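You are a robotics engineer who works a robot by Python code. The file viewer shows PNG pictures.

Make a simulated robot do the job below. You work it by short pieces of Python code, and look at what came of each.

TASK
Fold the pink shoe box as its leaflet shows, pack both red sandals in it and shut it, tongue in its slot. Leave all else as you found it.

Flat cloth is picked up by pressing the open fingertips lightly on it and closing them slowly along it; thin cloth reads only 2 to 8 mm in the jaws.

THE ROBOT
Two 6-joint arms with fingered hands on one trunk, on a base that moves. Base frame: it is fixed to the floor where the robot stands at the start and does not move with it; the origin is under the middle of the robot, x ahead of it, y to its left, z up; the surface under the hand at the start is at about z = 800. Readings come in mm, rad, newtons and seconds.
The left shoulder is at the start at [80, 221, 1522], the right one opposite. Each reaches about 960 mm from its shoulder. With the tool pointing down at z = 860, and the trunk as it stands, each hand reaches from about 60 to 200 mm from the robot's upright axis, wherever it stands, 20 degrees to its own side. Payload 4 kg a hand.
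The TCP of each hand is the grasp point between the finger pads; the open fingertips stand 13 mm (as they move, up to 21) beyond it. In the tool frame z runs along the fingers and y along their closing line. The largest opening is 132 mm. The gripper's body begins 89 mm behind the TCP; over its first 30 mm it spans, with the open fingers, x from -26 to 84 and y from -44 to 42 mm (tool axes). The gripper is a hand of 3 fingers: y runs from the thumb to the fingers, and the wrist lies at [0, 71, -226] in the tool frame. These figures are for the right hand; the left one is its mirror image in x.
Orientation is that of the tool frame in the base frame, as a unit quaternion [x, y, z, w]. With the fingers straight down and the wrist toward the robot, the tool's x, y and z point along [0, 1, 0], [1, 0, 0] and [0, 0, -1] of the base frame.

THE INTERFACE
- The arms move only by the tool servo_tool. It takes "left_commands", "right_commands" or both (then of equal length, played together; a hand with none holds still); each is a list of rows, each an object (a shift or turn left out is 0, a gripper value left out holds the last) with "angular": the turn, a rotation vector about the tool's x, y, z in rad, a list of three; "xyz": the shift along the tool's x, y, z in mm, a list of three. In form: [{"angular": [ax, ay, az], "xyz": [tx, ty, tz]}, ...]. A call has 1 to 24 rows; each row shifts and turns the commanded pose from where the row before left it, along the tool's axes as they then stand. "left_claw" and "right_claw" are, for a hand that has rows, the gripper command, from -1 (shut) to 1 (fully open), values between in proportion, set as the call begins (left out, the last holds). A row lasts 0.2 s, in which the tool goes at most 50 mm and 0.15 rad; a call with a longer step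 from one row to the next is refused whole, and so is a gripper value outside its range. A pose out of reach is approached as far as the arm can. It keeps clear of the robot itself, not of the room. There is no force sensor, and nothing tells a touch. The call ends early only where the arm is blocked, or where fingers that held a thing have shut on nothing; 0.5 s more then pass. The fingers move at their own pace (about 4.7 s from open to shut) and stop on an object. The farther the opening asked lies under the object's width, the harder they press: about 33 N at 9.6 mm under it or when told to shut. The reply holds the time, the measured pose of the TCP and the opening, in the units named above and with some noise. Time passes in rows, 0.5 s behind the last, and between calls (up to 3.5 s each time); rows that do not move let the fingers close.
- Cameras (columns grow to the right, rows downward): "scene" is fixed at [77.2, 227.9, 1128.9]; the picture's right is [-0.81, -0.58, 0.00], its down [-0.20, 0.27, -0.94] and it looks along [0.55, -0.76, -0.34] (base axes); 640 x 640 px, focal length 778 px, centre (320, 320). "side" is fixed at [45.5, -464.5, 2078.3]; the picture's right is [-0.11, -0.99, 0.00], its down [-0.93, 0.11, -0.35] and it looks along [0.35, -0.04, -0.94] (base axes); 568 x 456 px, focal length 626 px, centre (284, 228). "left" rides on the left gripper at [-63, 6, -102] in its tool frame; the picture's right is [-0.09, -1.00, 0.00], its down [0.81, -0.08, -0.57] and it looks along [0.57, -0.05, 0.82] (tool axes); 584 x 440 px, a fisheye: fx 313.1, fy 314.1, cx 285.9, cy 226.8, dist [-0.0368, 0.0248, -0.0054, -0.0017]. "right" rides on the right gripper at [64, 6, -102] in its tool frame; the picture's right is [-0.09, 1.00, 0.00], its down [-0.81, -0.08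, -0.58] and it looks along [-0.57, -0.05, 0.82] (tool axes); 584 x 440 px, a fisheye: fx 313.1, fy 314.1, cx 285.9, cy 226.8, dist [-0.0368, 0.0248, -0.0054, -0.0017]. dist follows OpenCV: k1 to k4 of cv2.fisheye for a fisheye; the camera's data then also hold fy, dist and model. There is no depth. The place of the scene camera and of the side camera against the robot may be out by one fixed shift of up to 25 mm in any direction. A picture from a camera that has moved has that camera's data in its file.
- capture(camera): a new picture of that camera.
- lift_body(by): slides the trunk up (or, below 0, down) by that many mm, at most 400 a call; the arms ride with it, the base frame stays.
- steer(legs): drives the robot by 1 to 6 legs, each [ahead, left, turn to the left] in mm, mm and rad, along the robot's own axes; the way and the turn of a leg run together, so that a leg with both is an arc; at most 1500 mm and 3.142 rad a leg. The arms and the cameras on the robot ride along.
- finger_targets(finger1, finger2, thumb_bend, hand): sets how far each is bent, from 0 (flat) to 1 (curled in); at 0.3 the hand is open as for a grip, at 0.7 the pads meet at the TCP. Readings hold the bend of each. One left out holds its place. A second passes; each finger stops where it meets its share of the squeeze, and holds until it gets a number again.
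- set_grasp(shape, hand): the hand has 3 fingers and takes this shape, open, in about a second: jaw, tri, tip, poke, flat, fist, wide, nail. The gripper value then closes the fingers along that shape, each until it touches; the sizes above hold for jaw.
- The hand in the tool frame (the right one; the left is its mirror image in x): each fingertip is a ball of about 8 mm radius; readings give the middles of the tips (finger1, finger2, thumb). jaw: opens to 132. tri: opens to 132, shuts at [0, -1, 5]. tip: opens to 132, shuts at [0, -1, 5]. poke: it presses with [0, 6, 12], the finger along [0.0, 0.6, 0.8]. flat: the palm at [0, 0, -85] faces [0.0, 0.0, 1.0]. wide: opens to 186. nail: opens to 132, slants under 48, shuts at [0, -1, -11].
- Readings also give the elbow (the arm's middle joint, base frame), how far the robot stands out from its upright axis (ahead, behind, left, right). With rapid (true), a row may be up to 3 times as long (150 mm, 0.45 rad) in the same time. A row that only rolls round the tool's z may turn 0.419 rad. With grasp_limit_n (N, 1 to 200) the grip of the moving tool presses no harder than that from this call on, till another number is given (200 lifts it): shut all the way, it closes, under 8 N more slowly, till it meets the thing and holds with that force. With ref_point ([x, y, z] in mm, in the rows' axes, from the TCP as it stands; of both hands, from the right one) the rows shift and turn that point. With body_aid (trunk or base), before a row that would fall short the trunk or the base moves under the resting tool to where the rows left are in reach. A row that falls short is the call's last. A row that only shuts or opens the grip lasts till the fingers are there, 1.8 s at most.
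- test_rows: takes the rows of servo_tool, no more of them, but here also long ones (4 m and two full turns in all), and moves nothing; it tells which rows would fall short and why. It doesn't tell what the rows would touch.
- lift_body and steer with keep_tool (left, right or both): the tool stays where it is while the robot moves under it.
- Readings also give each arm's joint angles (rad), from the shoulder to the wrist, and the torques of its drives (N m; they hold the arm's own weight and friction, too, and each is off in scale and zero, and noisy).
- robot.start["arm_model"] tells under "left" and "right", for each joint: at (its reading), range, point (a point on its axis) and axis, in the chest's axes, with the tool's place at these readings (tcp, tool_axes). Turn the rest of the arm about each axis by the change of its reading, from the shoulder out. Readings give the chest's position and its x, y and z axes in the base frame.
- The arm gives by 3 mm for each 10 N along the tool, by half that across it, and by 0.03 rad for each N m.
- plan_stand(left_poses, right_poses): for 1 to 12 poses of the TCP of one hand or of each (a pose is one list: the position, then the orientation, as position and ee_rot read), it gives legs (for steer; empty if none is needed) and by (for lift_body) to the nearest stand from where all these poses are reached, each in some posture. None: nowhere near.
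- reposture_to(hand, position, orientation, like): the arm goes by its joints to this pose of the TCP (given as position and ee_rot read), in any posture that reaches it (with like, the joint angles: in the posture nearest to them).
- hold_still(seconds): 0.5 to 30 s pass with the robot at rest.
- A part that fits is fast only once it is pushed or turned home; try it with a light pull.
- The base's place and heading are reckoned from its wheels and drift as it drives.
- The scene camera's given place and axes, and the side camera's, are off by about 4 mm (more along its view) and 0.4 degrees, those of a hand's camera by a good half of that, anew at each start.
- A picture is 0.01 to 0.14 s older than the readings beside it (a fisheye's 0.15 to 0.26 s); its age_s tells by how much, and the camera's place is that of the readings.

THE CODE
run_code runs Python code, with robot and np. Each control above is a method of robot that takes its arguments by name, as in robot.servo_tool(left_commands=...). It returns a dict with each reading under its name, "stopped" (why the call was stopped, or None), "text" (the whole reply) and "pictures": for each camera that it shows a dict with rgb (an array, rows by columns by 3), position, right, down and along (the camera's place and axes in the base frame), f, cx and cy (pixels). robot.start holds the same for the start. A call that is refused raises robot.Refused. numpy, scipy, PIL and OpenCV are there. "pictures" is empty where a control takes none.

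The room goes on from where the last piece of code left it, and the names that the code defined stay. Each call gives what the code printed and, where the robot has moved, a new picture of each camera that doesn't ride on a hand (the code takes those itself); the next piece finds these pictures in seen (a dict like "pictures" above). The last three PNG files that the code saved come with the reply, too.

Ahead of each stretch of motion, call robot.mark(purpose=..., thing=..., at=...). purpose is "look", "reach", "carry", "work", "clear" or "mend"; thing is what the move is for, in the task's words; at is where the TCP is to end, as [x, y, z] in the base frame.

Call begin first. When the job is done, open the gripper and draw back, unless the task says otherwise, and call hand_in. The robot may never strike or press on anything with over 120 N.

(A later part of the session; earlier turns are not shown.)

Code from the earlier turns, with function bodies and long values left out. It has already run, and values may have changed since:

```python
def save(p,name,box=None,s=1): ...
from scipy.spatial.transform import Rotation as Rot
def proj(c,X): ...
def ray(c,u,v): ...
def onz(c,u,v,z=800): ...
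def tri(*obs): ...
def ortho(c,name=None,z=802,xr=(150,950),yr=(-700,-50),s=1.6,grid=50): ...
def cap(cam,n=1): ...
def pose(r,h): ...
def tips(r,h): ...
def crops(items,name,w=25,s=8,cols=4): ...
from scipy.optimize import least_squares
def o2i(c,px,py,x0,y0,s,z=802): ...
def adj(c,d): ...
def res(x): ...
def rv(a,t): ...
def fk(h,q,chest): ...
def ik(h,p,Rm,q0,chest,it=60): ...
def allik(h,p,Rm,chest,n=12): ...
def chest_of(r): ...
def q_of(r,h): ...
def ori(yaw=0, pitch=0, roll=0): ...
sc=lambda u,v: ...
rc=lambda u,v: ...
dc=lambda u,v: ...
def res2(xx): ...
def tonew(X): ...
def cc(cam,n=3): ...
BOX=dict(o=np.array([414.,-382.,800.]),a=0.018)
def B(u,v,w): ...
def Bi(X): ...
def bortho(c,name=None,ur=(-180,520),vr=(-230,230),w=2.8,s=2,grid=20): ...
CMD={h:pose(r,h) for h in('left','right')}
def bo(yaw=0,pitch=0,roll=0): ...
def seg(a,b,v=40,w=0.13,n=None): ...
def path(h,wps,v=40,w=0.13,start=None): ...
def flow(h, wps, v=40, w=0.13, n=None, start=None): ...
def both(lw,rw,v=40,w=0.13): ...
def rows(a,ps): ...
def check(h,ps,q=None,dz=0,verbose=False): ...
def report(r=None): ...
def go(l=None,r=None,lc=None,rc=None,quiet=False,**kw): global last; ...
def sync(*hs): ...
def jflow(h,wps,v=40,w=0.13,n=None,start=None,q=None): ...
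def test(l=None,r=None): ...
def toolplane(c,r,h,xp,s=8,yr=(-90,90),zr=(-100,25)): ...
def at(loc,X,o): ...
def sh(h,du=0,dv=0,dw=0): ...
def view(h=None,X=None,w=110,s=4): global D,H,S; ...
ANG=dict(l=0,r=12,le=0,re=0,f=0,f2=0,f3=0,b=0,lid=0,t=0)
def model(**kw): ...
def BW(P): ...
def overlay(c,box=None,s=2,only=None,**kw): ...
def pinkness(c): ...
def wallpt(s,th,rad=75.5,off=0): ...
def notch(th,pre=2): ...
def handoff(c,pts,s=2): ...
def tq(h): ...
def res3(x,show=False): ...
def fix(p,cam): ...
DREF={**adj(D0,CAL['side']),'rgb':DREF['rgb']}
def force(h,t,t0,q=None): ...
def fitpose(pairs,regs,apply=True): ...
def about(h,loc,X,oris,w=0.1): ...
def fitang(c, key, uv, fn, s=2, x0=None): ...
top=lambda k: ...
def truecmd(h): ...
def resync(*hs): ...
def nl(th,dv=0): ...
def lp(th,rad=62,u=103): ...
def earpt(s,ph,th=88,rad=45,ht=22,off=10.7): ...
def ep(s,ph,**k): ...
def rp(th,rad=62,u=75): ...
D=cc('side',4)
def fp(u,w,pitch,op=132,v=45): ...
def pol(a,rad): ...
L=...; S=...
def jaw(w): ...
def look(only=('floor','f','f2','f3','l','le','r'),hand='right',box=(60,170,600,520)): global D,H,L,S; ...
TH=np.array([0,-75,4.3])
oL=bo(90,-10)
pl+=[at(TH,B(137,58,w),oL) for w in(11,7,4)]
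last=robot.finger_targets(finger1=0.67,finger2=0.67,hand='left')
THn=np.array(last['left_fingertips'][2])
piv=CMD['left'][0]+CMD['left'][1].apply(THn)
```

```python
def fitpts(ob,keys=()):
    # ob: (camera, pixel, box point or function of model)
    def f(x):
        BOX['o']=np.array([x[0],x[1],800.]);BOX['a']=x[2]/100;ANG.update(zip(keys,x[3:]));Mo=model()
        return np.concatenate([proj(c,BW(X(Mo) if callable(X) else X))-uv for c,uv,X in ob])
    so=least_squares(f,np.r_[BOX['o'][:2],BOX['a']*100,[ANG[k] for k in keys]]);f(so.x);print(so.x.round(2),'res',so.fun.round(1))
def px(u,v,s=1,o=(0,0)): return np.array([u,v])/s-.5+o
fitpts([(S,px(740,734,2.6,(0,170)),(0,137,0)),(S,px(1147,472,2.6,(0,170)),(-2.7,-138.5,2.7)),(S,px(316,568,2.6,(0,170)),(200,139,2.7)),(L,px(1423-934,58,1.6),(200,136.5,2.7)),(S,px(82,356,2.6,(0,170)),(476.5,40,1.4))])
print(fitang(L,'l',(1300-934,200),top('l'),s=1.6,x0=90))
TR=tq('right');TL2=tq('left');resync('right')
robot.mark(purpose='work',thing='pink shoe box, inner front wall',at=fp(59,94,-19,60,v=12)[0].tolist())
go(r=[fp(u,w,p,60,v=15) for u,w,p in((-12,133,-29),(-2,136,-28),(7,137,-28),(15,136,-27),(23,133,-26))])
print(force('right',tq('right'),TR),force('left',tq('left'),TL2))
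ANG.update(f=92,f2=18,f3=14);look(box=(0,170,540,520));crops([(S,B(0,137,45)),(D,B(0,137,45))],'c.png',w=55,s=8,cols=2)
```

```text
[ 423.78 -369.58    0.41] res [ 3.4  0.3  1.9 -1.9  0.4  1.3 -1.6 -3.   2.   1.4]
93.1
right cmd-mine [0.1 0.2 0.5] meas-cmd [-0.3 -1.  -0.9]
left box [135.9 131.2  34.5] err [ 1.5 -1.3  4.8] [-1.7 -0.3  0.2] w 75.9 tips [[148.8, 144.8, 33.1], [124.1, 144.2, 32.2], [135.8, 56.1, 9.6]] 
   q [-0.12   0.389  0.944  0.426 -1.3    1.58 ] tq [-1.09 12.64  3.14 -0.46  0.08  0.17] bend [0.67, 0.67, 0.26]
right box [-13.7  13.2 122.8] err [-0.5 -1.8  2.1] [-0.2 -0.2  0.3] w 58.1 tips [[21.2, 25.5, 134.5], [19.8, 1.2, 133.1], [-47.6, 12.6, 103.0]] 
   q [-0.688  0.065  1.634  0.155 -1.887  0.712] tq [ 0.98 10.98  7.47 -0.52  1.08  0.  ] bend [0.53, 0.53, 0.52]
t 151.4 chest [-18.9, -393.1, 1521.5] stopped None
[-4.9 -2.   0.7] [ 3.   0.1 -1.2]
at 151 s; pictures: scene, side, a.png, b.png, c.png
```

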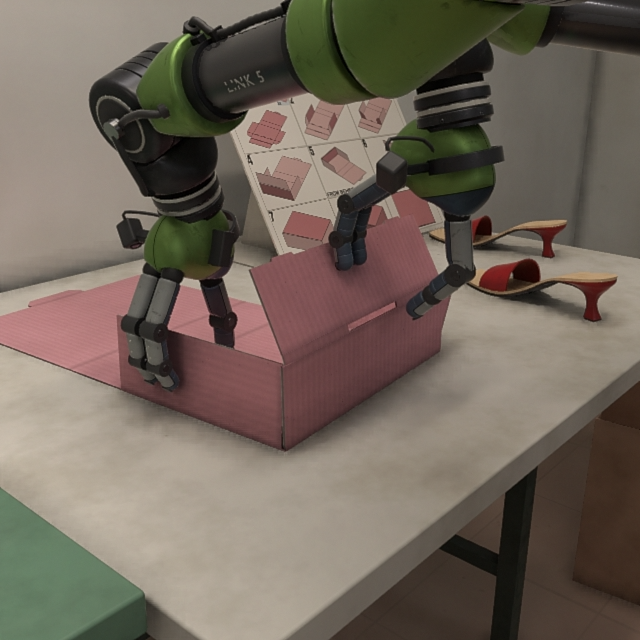

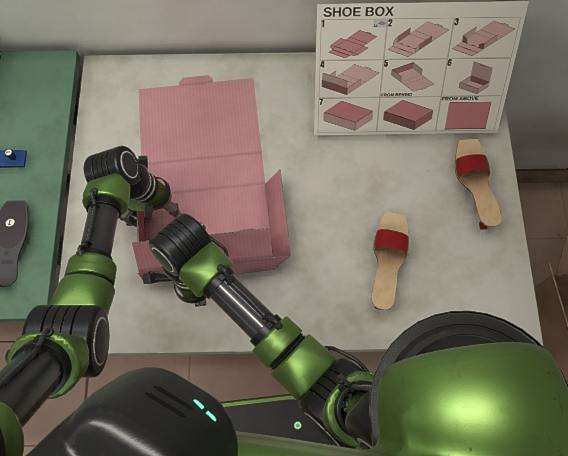

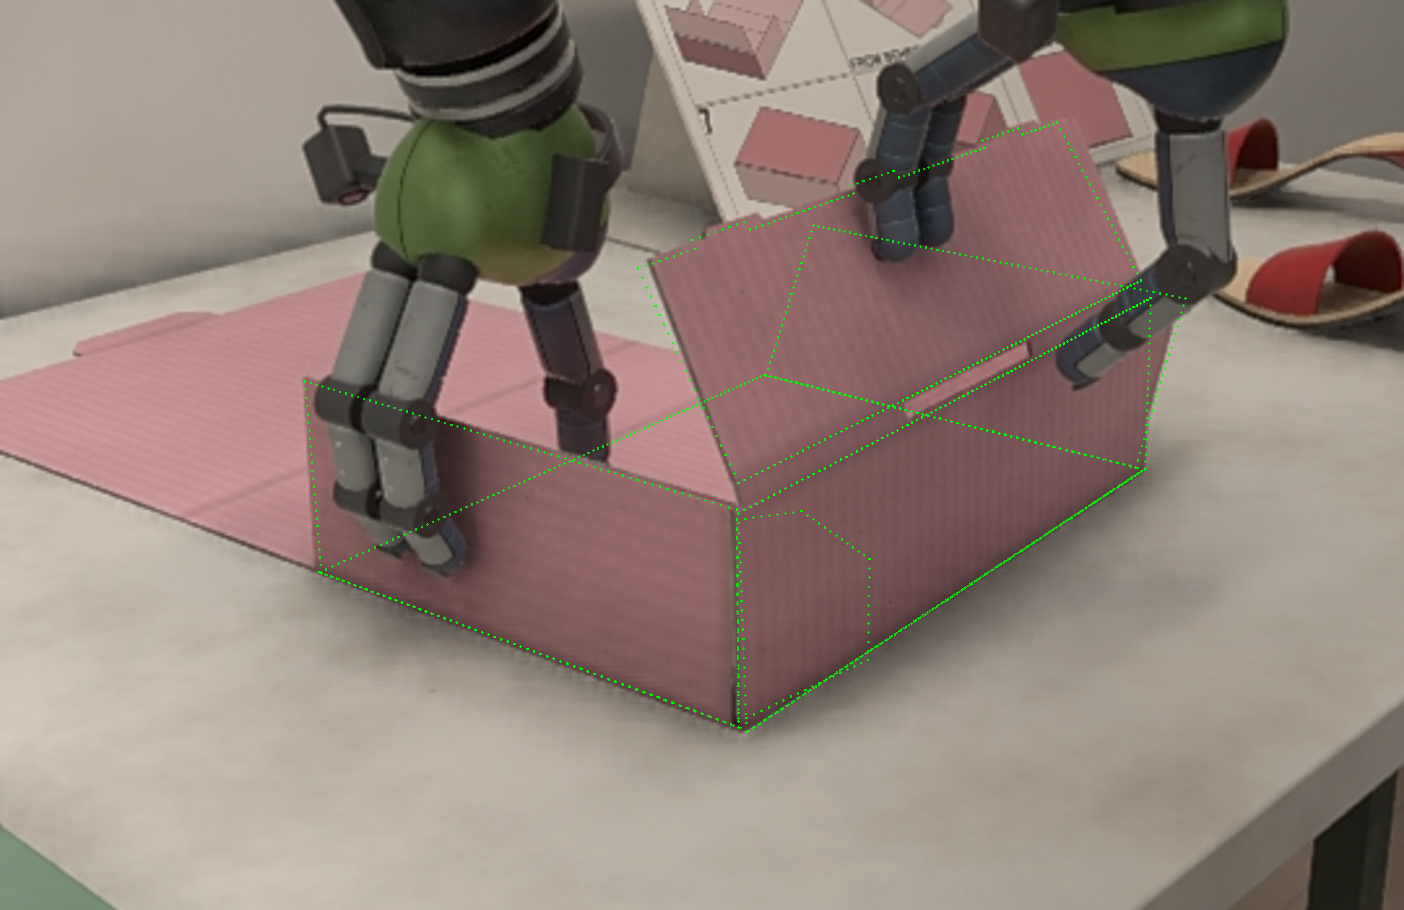

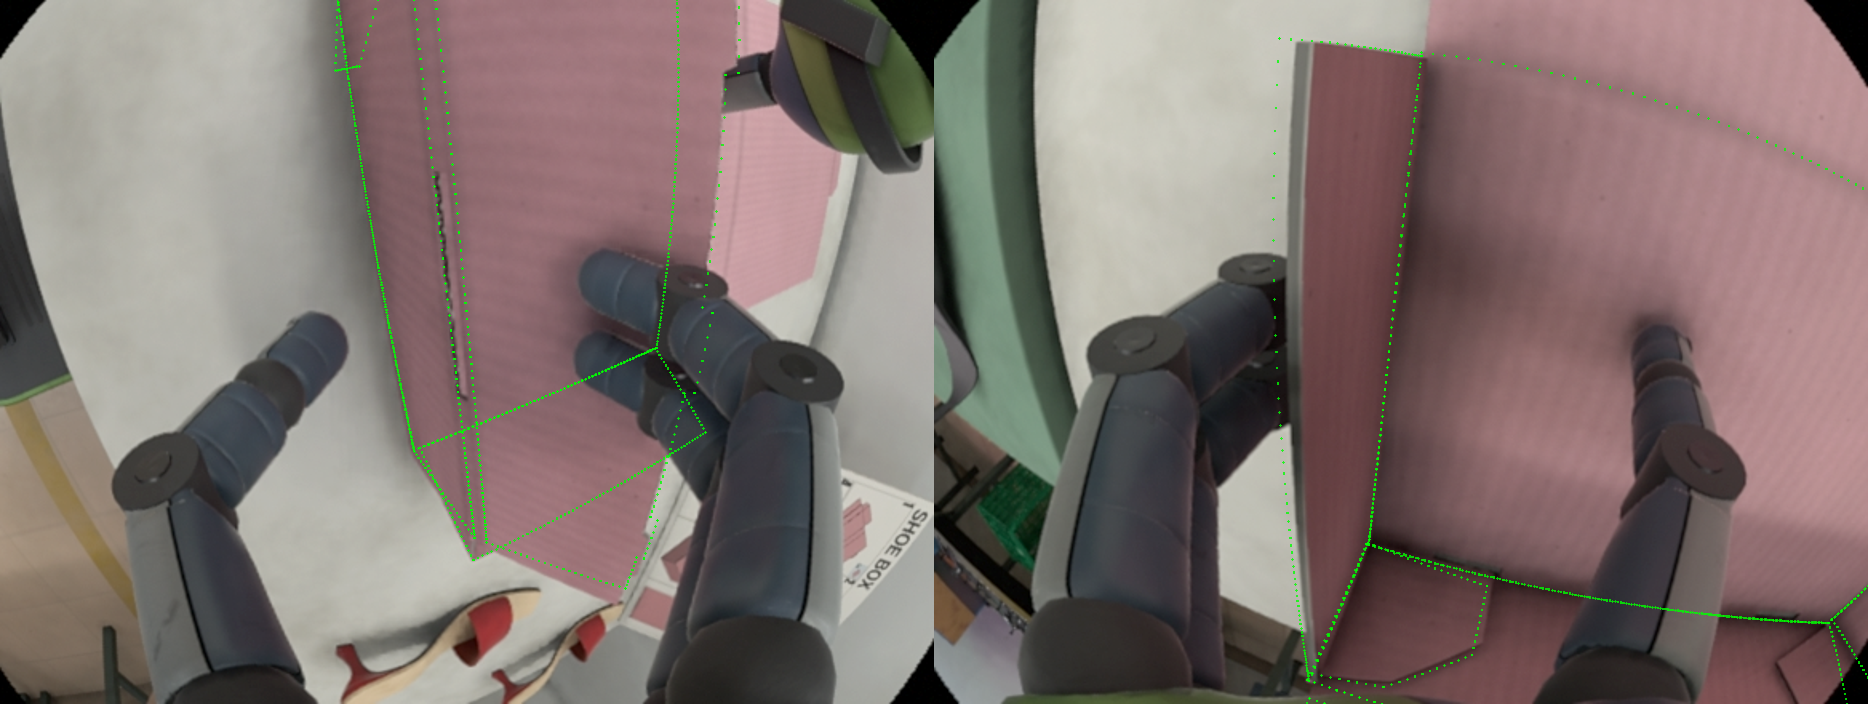

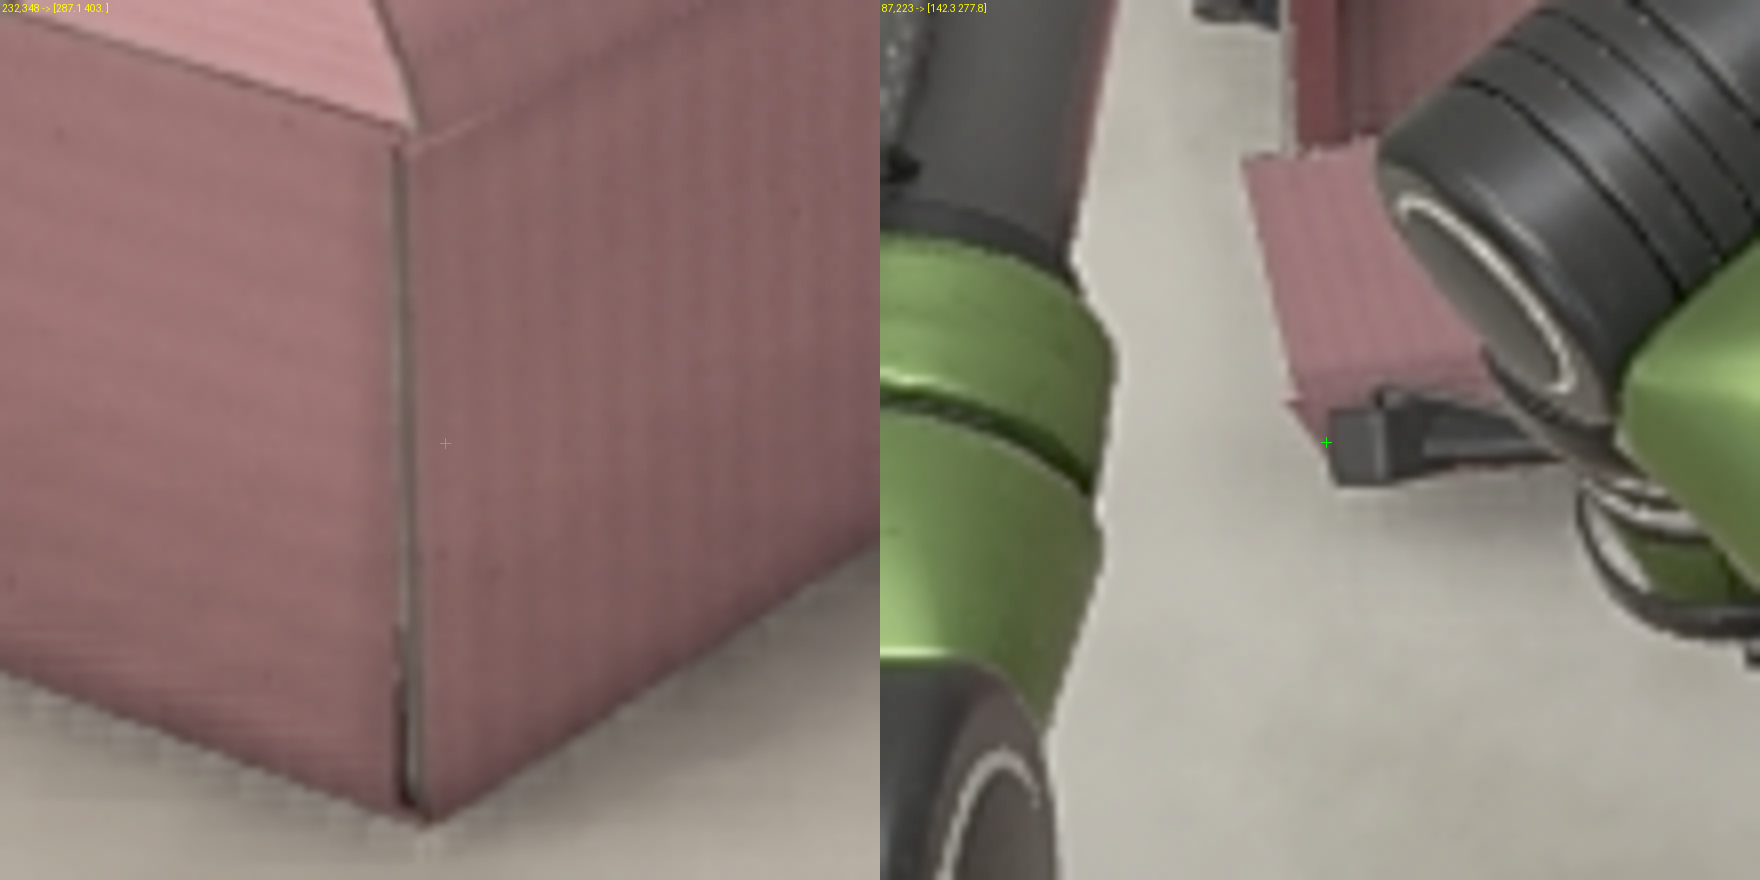

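```python
THn=np.array(last['left_fingertips'][2]);piv=CMD['left'][0]+CMD['left'][1].apply(THn);o1=CMD['left'][1]
go([CMD['left']]*3+[at(THn,piv,o1*Rot.from_euler('x',a,degrees=True)) for a in(1.5,3)],[fp(u,w,p,60,v=15) for u,w,p in((12,136,-27),(0,136,-28),(-13,134,-29))])
S=cc('scene',4);L=cc('left',3);D=cc('side',6)
save(L,'a.png',None,2.5);crops([(S,B(0,137,45)),(D,B(40,137,45))],'c.png',w=55,s=8,cols=2)
```

```text
left box [137.2 133.4  30.6] err [ 2.8 -0.5  4.9] [-1.4 -0.4  0. ] w 77.5 tips [[149.5, 148.4, 28.3], [125.1, 148.2, 30.0], [136.8, 57.2, 9.3]] 
   q [-0.096  0.389  0.93   0.476 -1.302  1.534] tq [ 0.5  13.53  3.5  -0.55 -0.1   0.12] bend [0.66, 0.66, 0.26]
right box [-47.8  14.3 120.4] err [ 0.7 -0.7  0.6] [-0.   0.1  0.2] w 60.7 tips [[-11.8, 26.6, 134.5], [-11.7, 2.3, 134.4], [-80.7, 13.8, 99.0]] 
   q [-0.768 -0.028  1.73   0.136 -1.84   0.787] tq [0.34 6.87 7.21 0.01 0.06 0.08] bend [0.52, 0.52, 0.52]
t 153.0 chest [-18.4, -392.4, 1520.7] stopped None
at 153 s; pictures: scene, side, a.png, c.png
```

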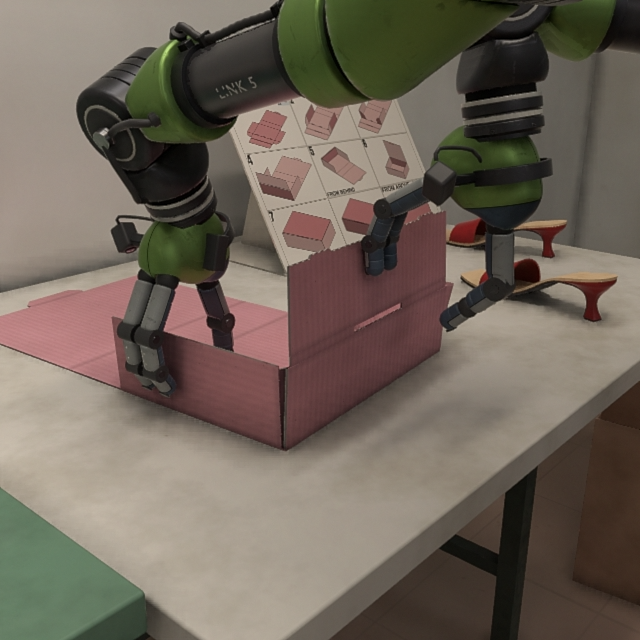

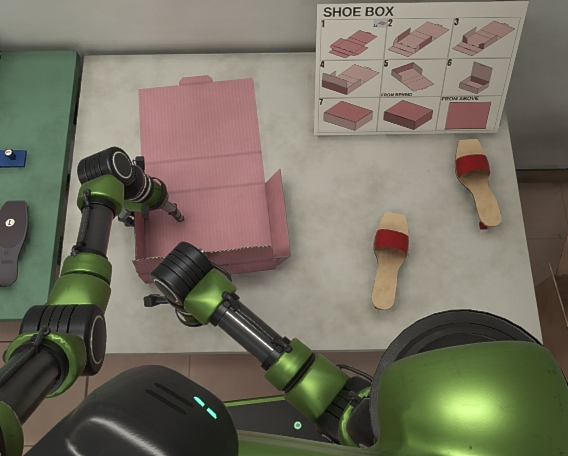

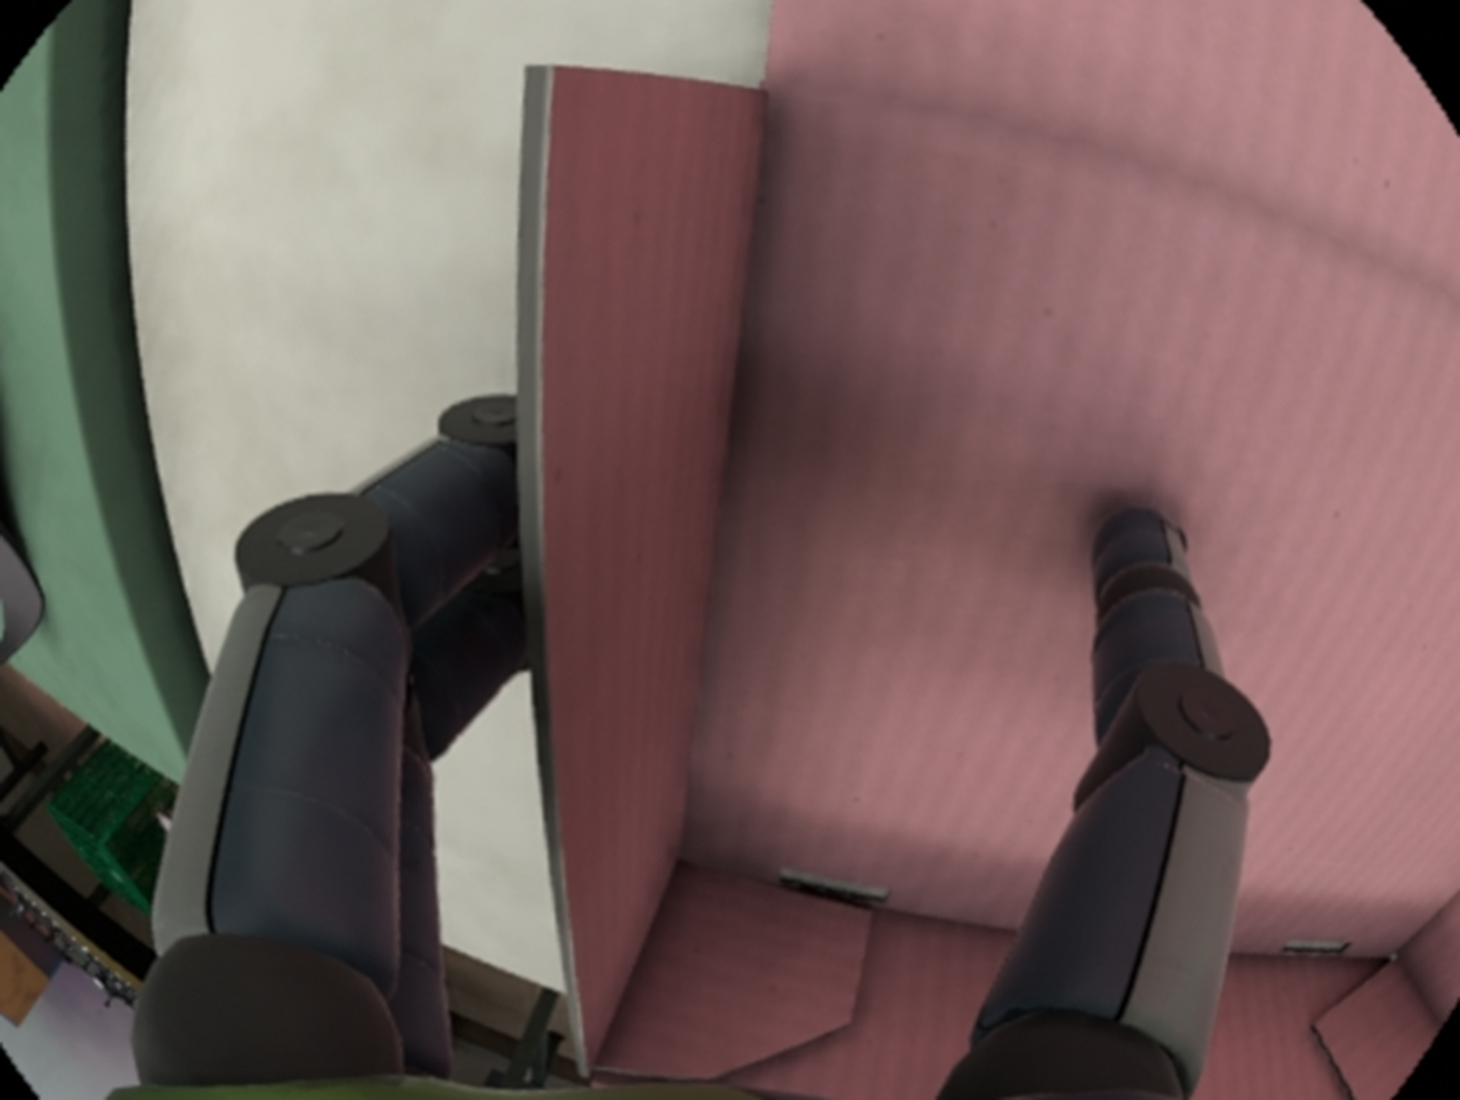

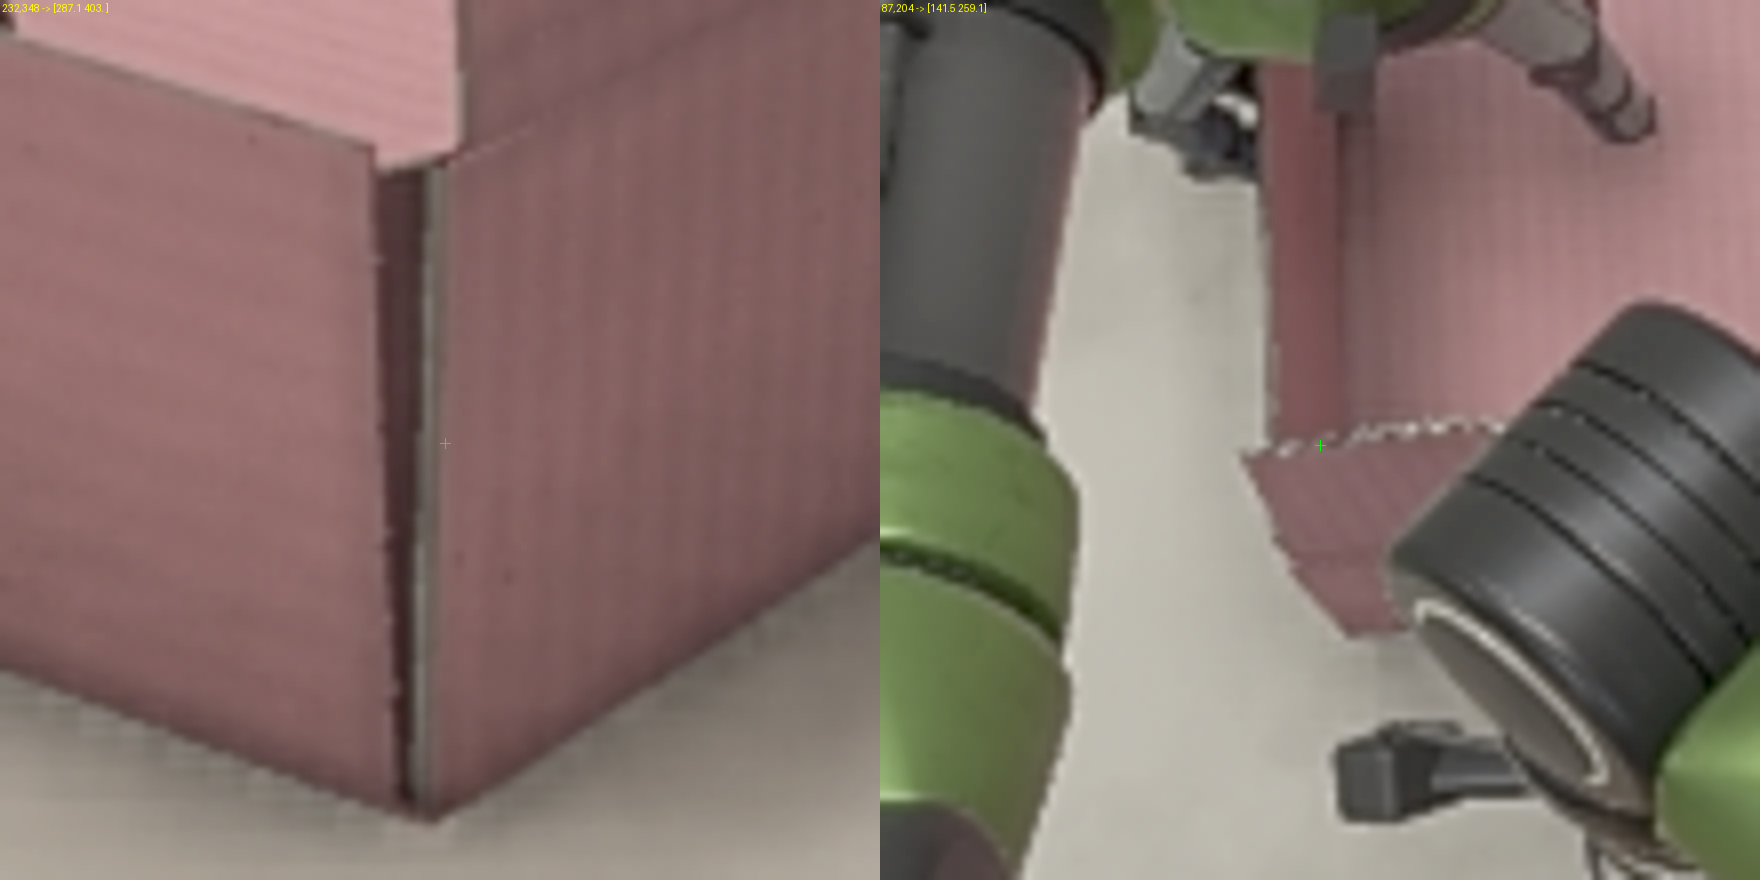

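```python
for n,p,w in(('bot back',(765,92),2.7),('top in back',(553,68),78.2),('top out back',(527,66),78.2),('bot mid',(730,430),2.7),('top in mid',(543,400),78.2),('bot front',(680,860),2.7),('top front',(592,1072),78.2),('slot a',(781,870),2.7),('slot b',(888,888),2.7),('rcorner',(1393,957),2.7)):
    print(n,Bi(onz(L,*px(*p,2.5),800+w)).round(1))
for p in((376,152),(400,131)): print('scene top corner',Bi(onz(S,*px(*p,8,(232,348)),878.2)).round(1))
print('scene bottom',Bi(onz(S,*px(398,805,8,(232,348)),802.7)).round(1))
```

```text
bot back [199.4 135.4   2.7]
top in back [199.5 136.9  78.2]
top out back [199.7 139.   78.2]
bot mid [138.4 135.1   2.7]
top in mid [173.2 137.   78.2]
bot front [  2.5 136.    2.7]
top front [ 15.7 137.3  78.2]
slot a [ 10.  106.6   2.7]
slot b [11.9 75.4  2.7]
rcorner [  -1.3 -138.2    2.7]
scene top corner [  3.7 143.   78.2]
scene top corner [  5.  137.5  78.2]
scene bottom [  5.3 138.6   2.7]
at 153 s; pictures: none, as the robot has not moved
```

```python
go([at(THn,piv,o1*Rot.from_euler('x',1.3,degrees=True))])
S=cc('scene',4);L=cc('left',3)
save(L,'a.png',None,2.5);crops([(S,(287.1,403))],'c.png',w=55,s=8,cols=1)
def walllean(L,s=1,us=(170,195)):
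    from scipy.ndimage import map_coordinates
    vs=np.arange(125,150,.1);pk=pinkness(L);pr_=np.mean([map_coordinates(pk,proj(L,BW(np.c_[np.full_like(vs,u),s*vs,np.full_like(vs,78.2)])).T[::-1],order=1) for u in range(*us)],0)
    return vs[np.argmin(np.gradient(np.convolve(pr_,np.ones(5)/5,'same'))[5:-5])+5].round(1)
print(walllean(L))
```

```text
left box [136.8 132.2  32.8] err [ 2.4 -0.9  4.8] [-1.3 -0.3  0.1] w 76.5 tips [[149.1, 145.7, 31.8], [124.3, 146.0, 30.7], [136.5, 56.7, 9.1]] 
   q [-0.11   0.389  0.941  0.445 -1.302  1.562] tq [-0.5  14.25  4.04 -0.9   0.3   0.01] bend [0.67, 0.67, 0.26]
right box [-48.1  14.2 120.4] err [ 0.4 -0.8  0.6] [-0.   0.1  0.3] w 60.3 tips [[-12.1, 26.5, 134.5], [-11.9, 2.2, 134.4], [-81.0, 13.6, 99.1]] 
   q [-0.768 -0.028  1.73   0.136 -1.84   0.787] tq [0.16 7.59 7.11 0.01 0.18 0.07] bend [0.52, 0.52, 0.52]
t 153.9 chest [-18.6, -392.3, 1520.8] stopped None
136.9
at 154 s; pictures: scene, side, a.png, c.png
```

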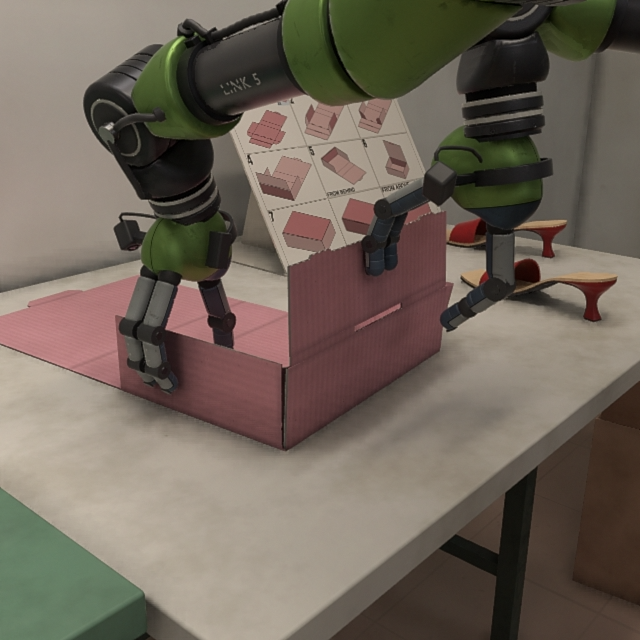

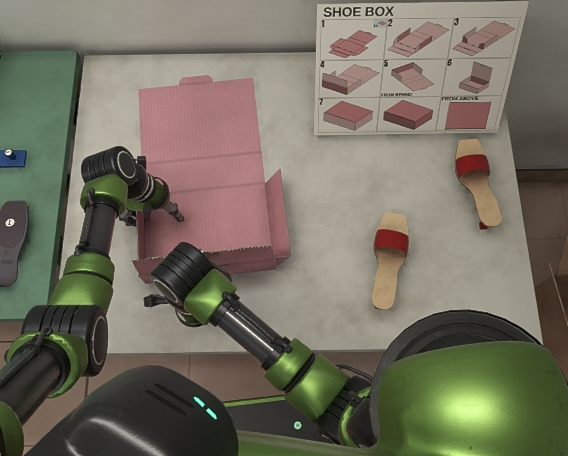

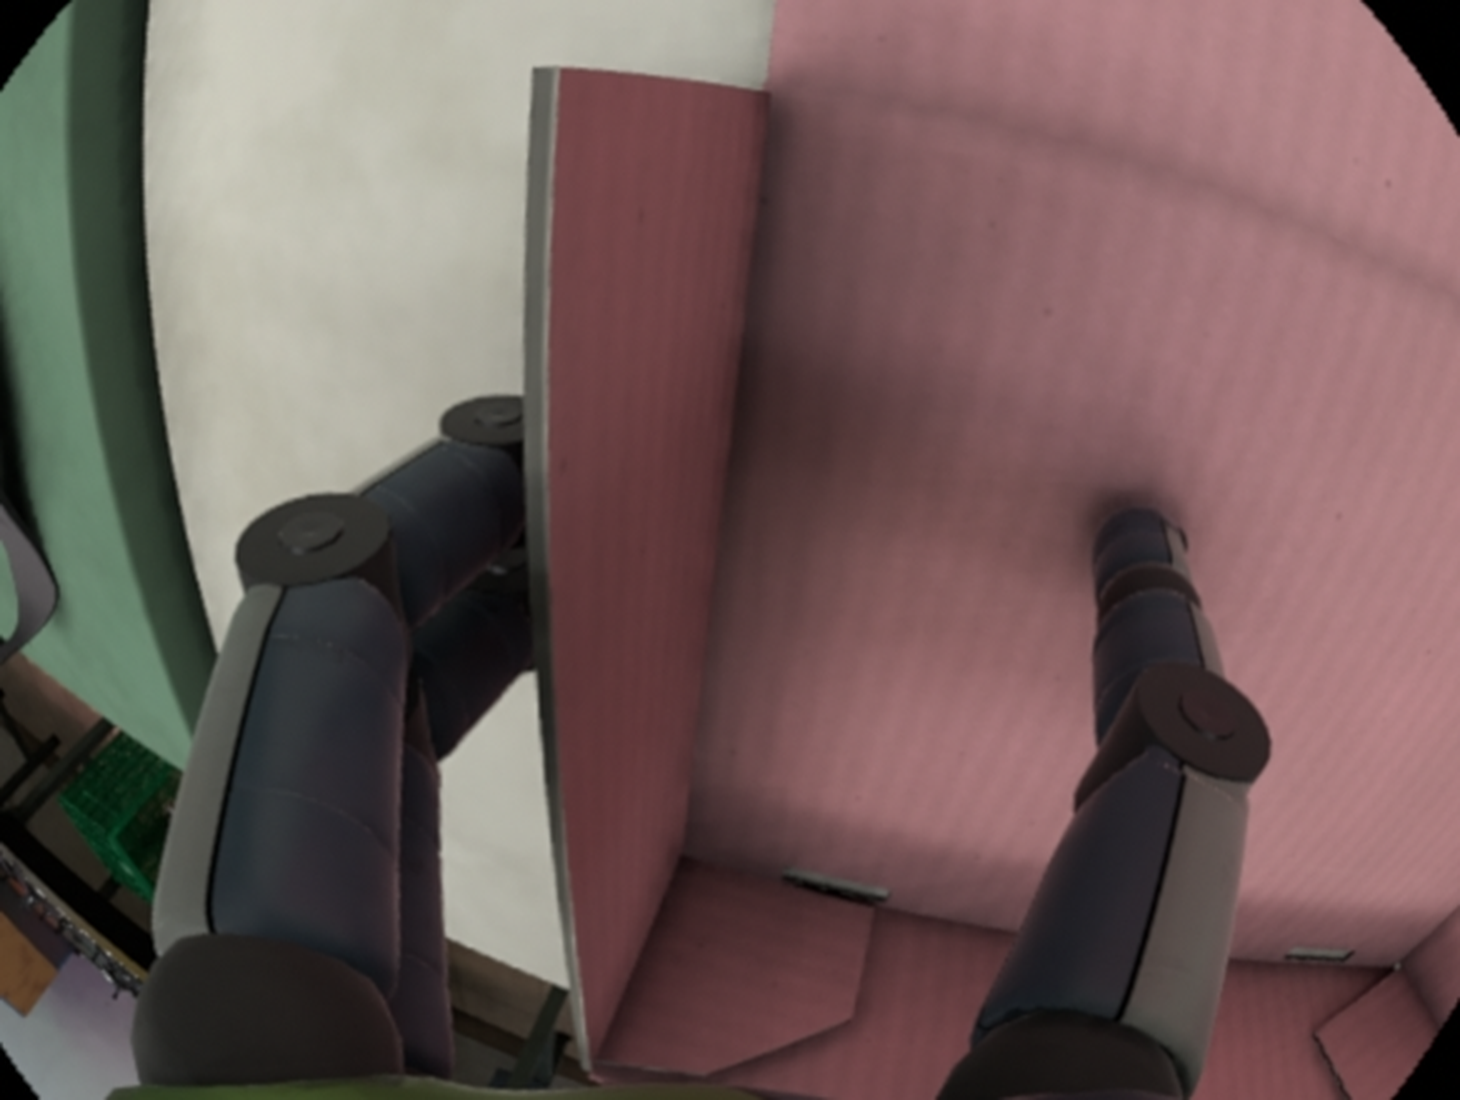

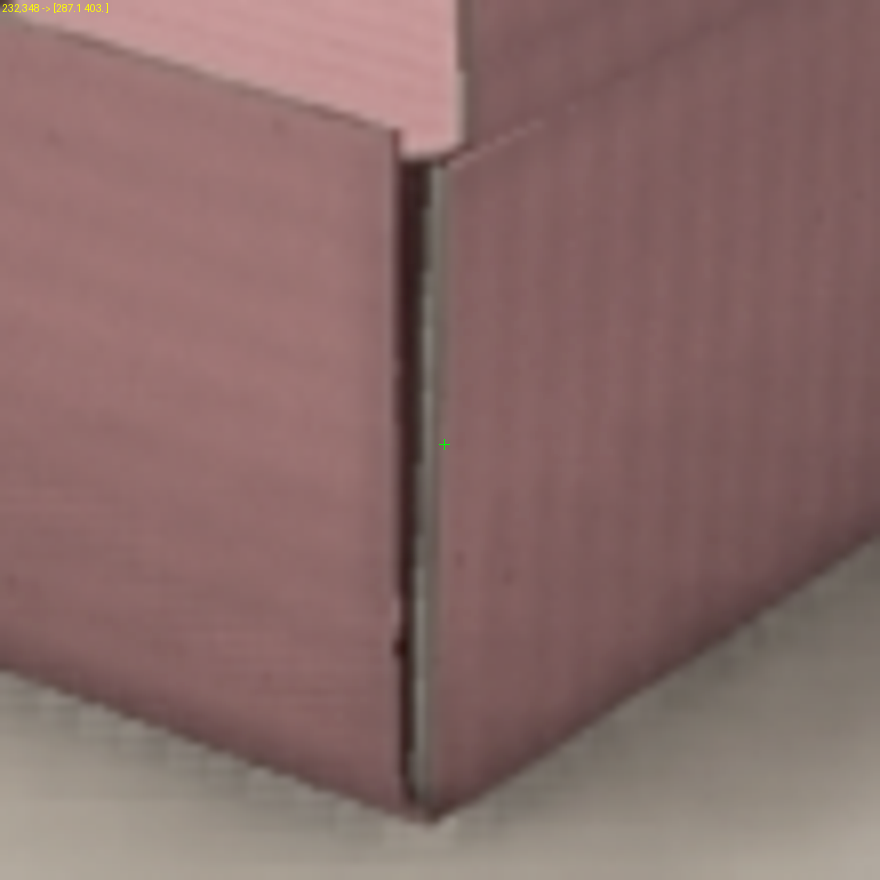

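```python
for n,p,w in(('bot back',(769,93),2.7),('top in back',(560,70),78.2),('top out back',(534,68),78.2),('top in mid',(550,400),78.2),('bot front',(682,856),2.7),('top front',(593,1062),78.2)):
    print(n,Bi(onz(L,*px(*p,2.5),800+w)).round(1))
print(fitang(L,'l',(540,300),top('l'),s=2.5,x0=90))
```

```text
bot back [200.7 136.9   2.7]
top in back [200.7 137.   78.2]
top out back [200.9 139.1  78.2]
top in mid [173.4 136.8  78.2]
bot front [  2.8 136.8   2.7]
top front [ 17.8 136.5  78.2]
88.9
at 154 s; pictures: none, as the robot has not moved
```

```python
TR=tq('right');TL2=tq('left')
go([sh('left',0,0,-1)],[fp(u,w,p,60,v=v) for u,w,p,v in((-2,136,-28,15),(10,137,-28,15),(22,134,-26,14),(33,129,-25,13),(43,121,-24,12),(51,112,-22,11),(57,102,-21,10))])
print(force('right',tq('right'),TR),force('left',tq('left'),TL2))
ANG.update(f=92,f2=40,f3=35);look(box=(0,170,540,520));crops([(S,B(20,137,65)),(D,B(40,137,45))],'c.png',w=55,s=8,cols=2)
```

```text
left box [137.5 132.2  32. ] err [ 3.1 -0.9  5. ] [-1.5 -0.4  0.2] w 77.6 tips [[149.8, 145.7, 31.0], [125.0, 145.9, 29.8], [137.4, 56.6, 8.6]] 
   q [-0.11   0.393  0.934  0.449 -1.297  1.56 ] tq [-0.59 12.06  2.99 -1.12  0.11  0.15] bend [0.67, 0.67, 0.26]
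right box [20.4  8.5 94.2] err [ 0.6 -1.5  1.3] [ 0.  -0.7  0.5] w 62.7 tips [[60.6, 20.9, 103.5], [59.2, -3.5, 104.0], [-14.9, 7.8, 77.2]] 
   q [-0.606  0.171  1.428  0.185 -1.862  0.621] tq [ 1.23 10.63  5.36 -0.3   0.39  0.21] bend [0.5, 0.51, 0.52]
t 155.9 chest [-18.7, -393.8, 1521.5] stopped None
[-3.4  0.1  2.6] [ 1.  -0.4  2.6]
at 156 s; pictures: scene, side, a.png, b.png, c.png
```

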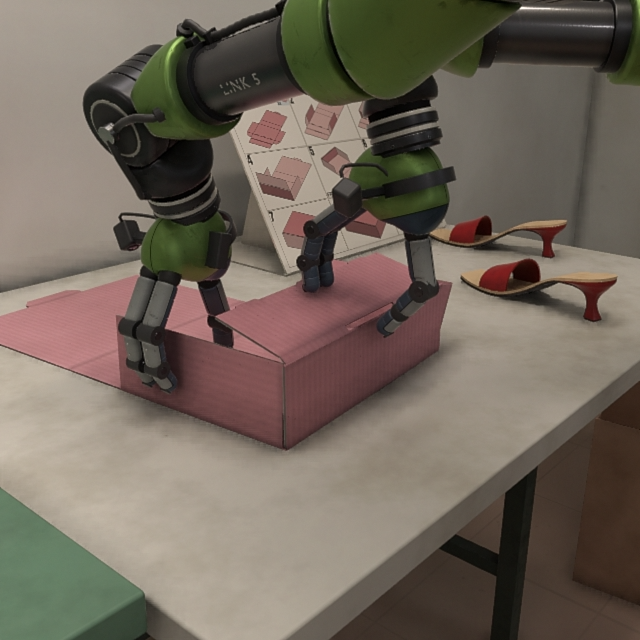

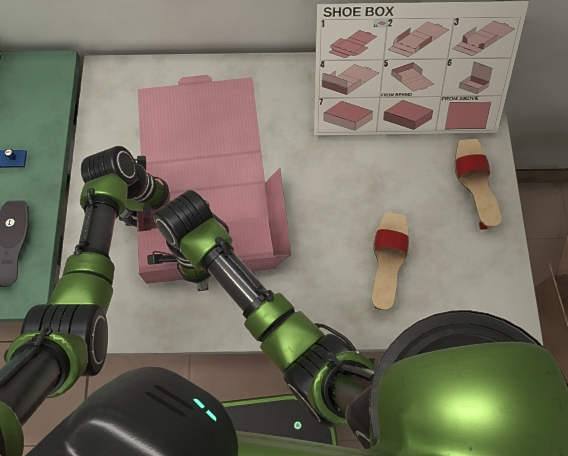

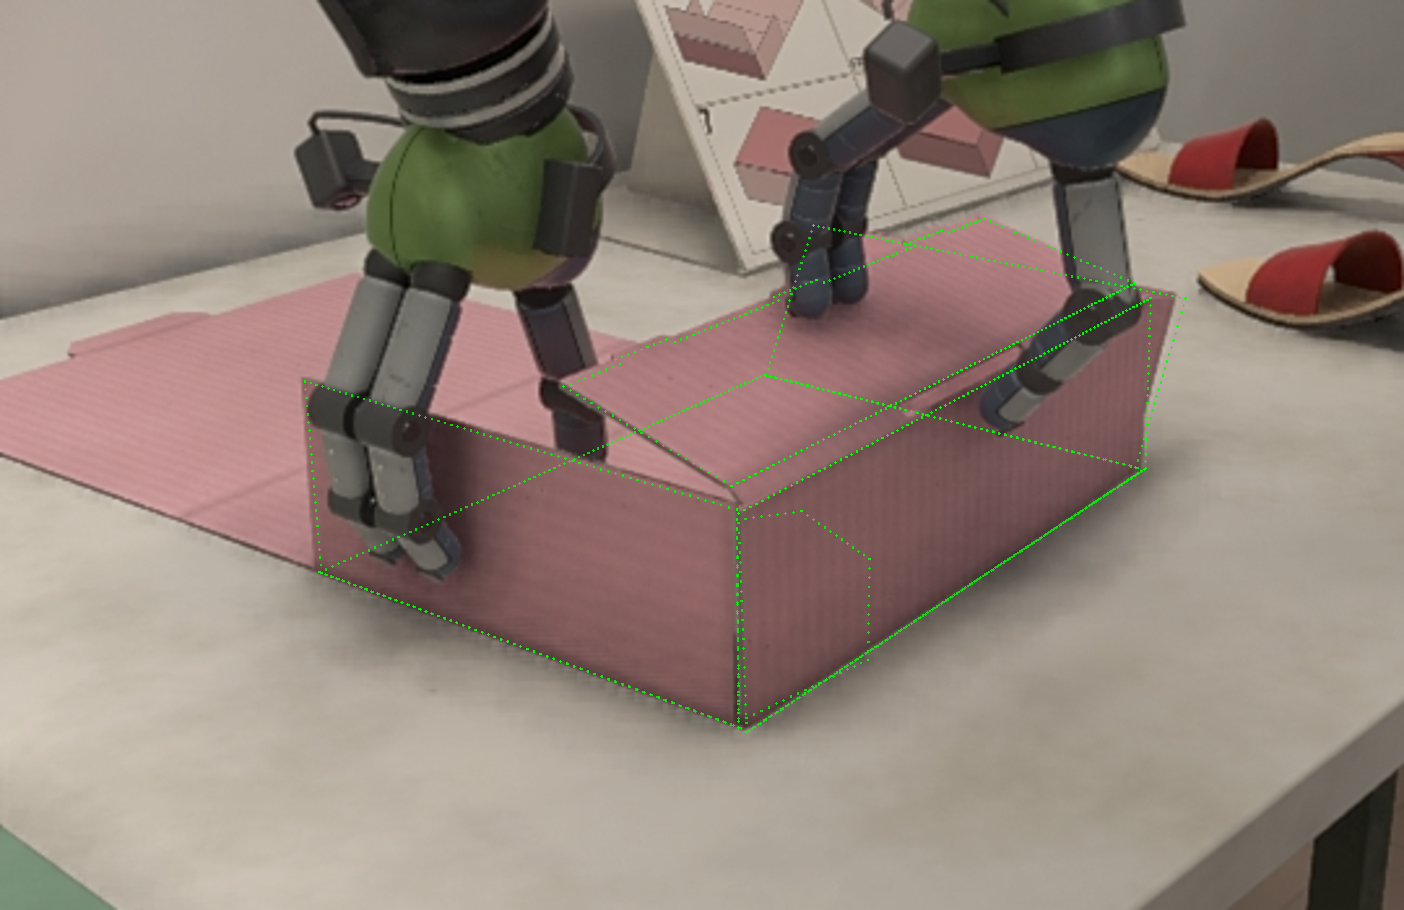

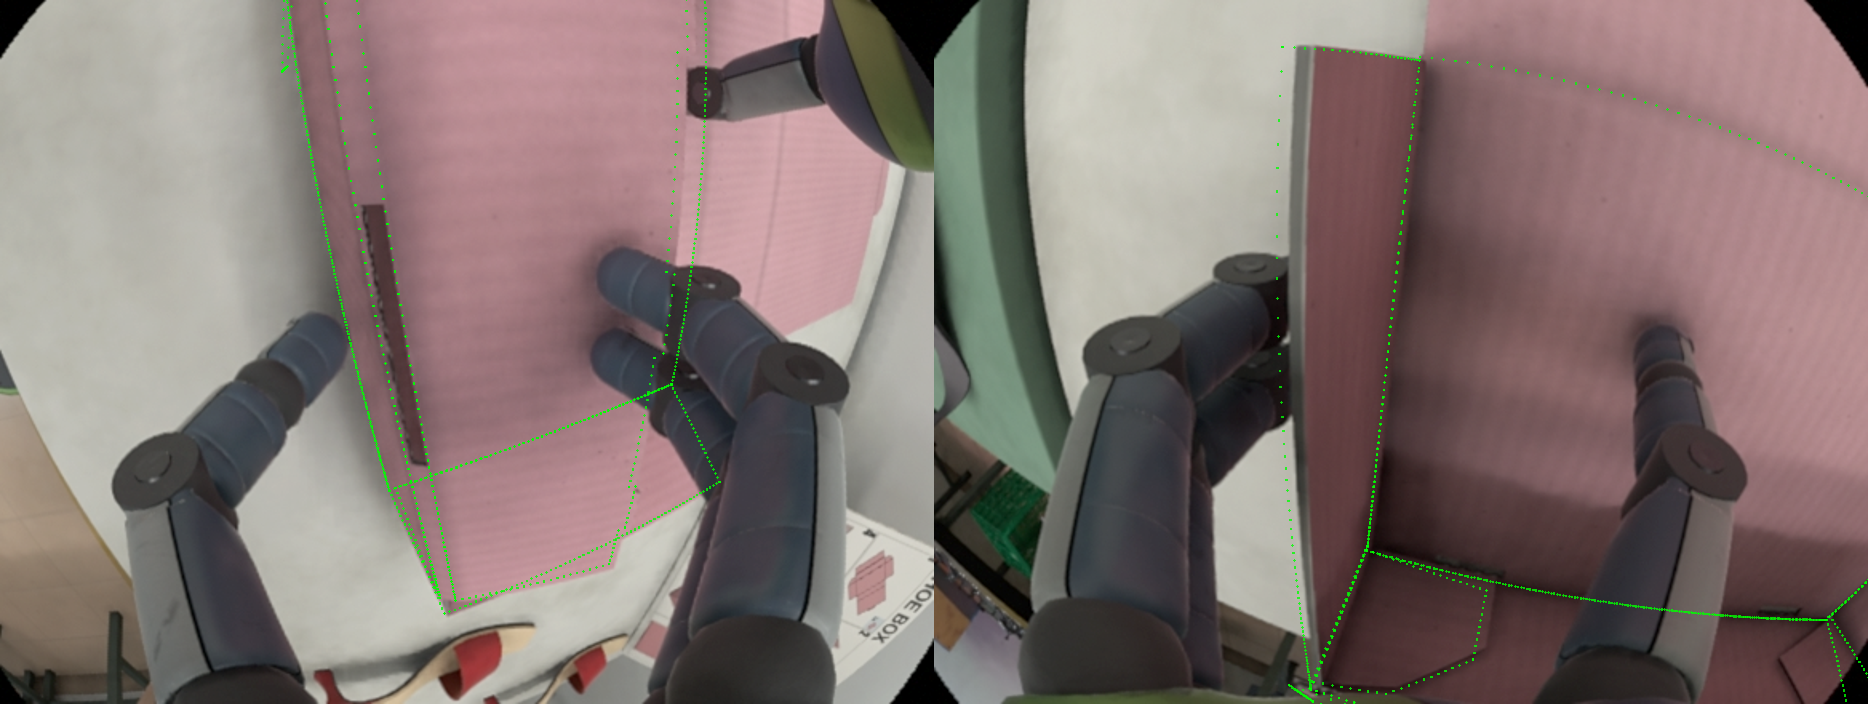

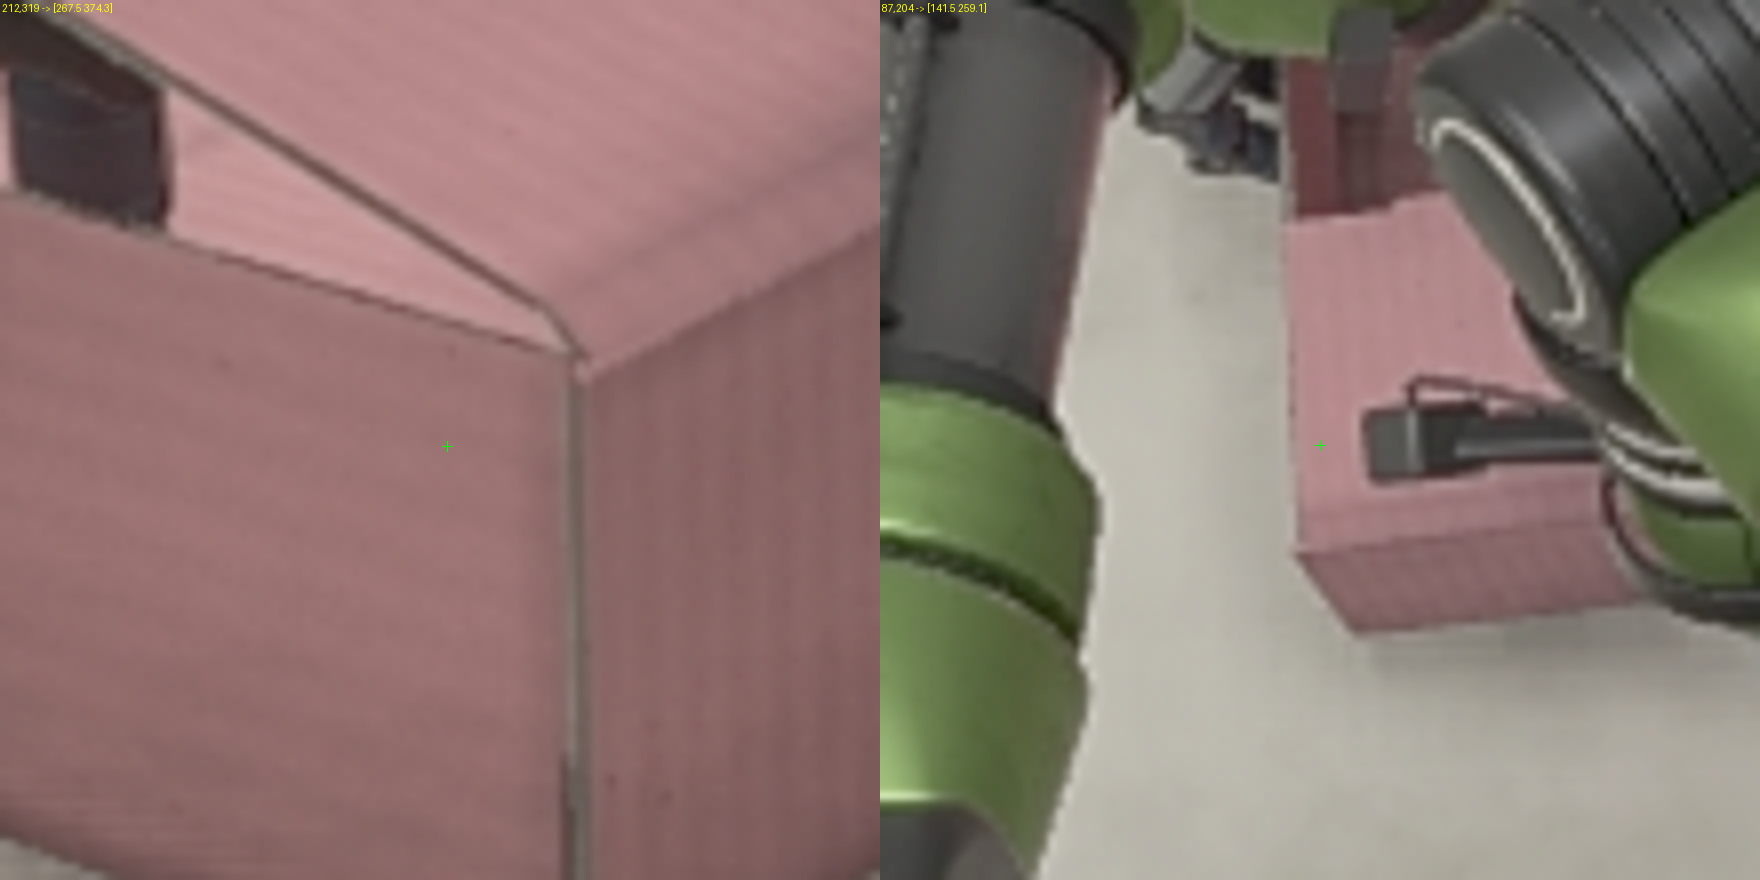

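```python
print(ANG,BOX)
look()
```

```text
{'l': 90, 'r': 60, 'le': 81, 're': 83, 'f': 92, 'f2': 40, 'f3': 35, 'b': 0, 'lid': 0, 't': 0} {'o': array([ 423.778, -369.577,  800.   ]), 'a': np.float64(0.00414055394608194)}
at 156 s; pictures: a.png, b.png
```

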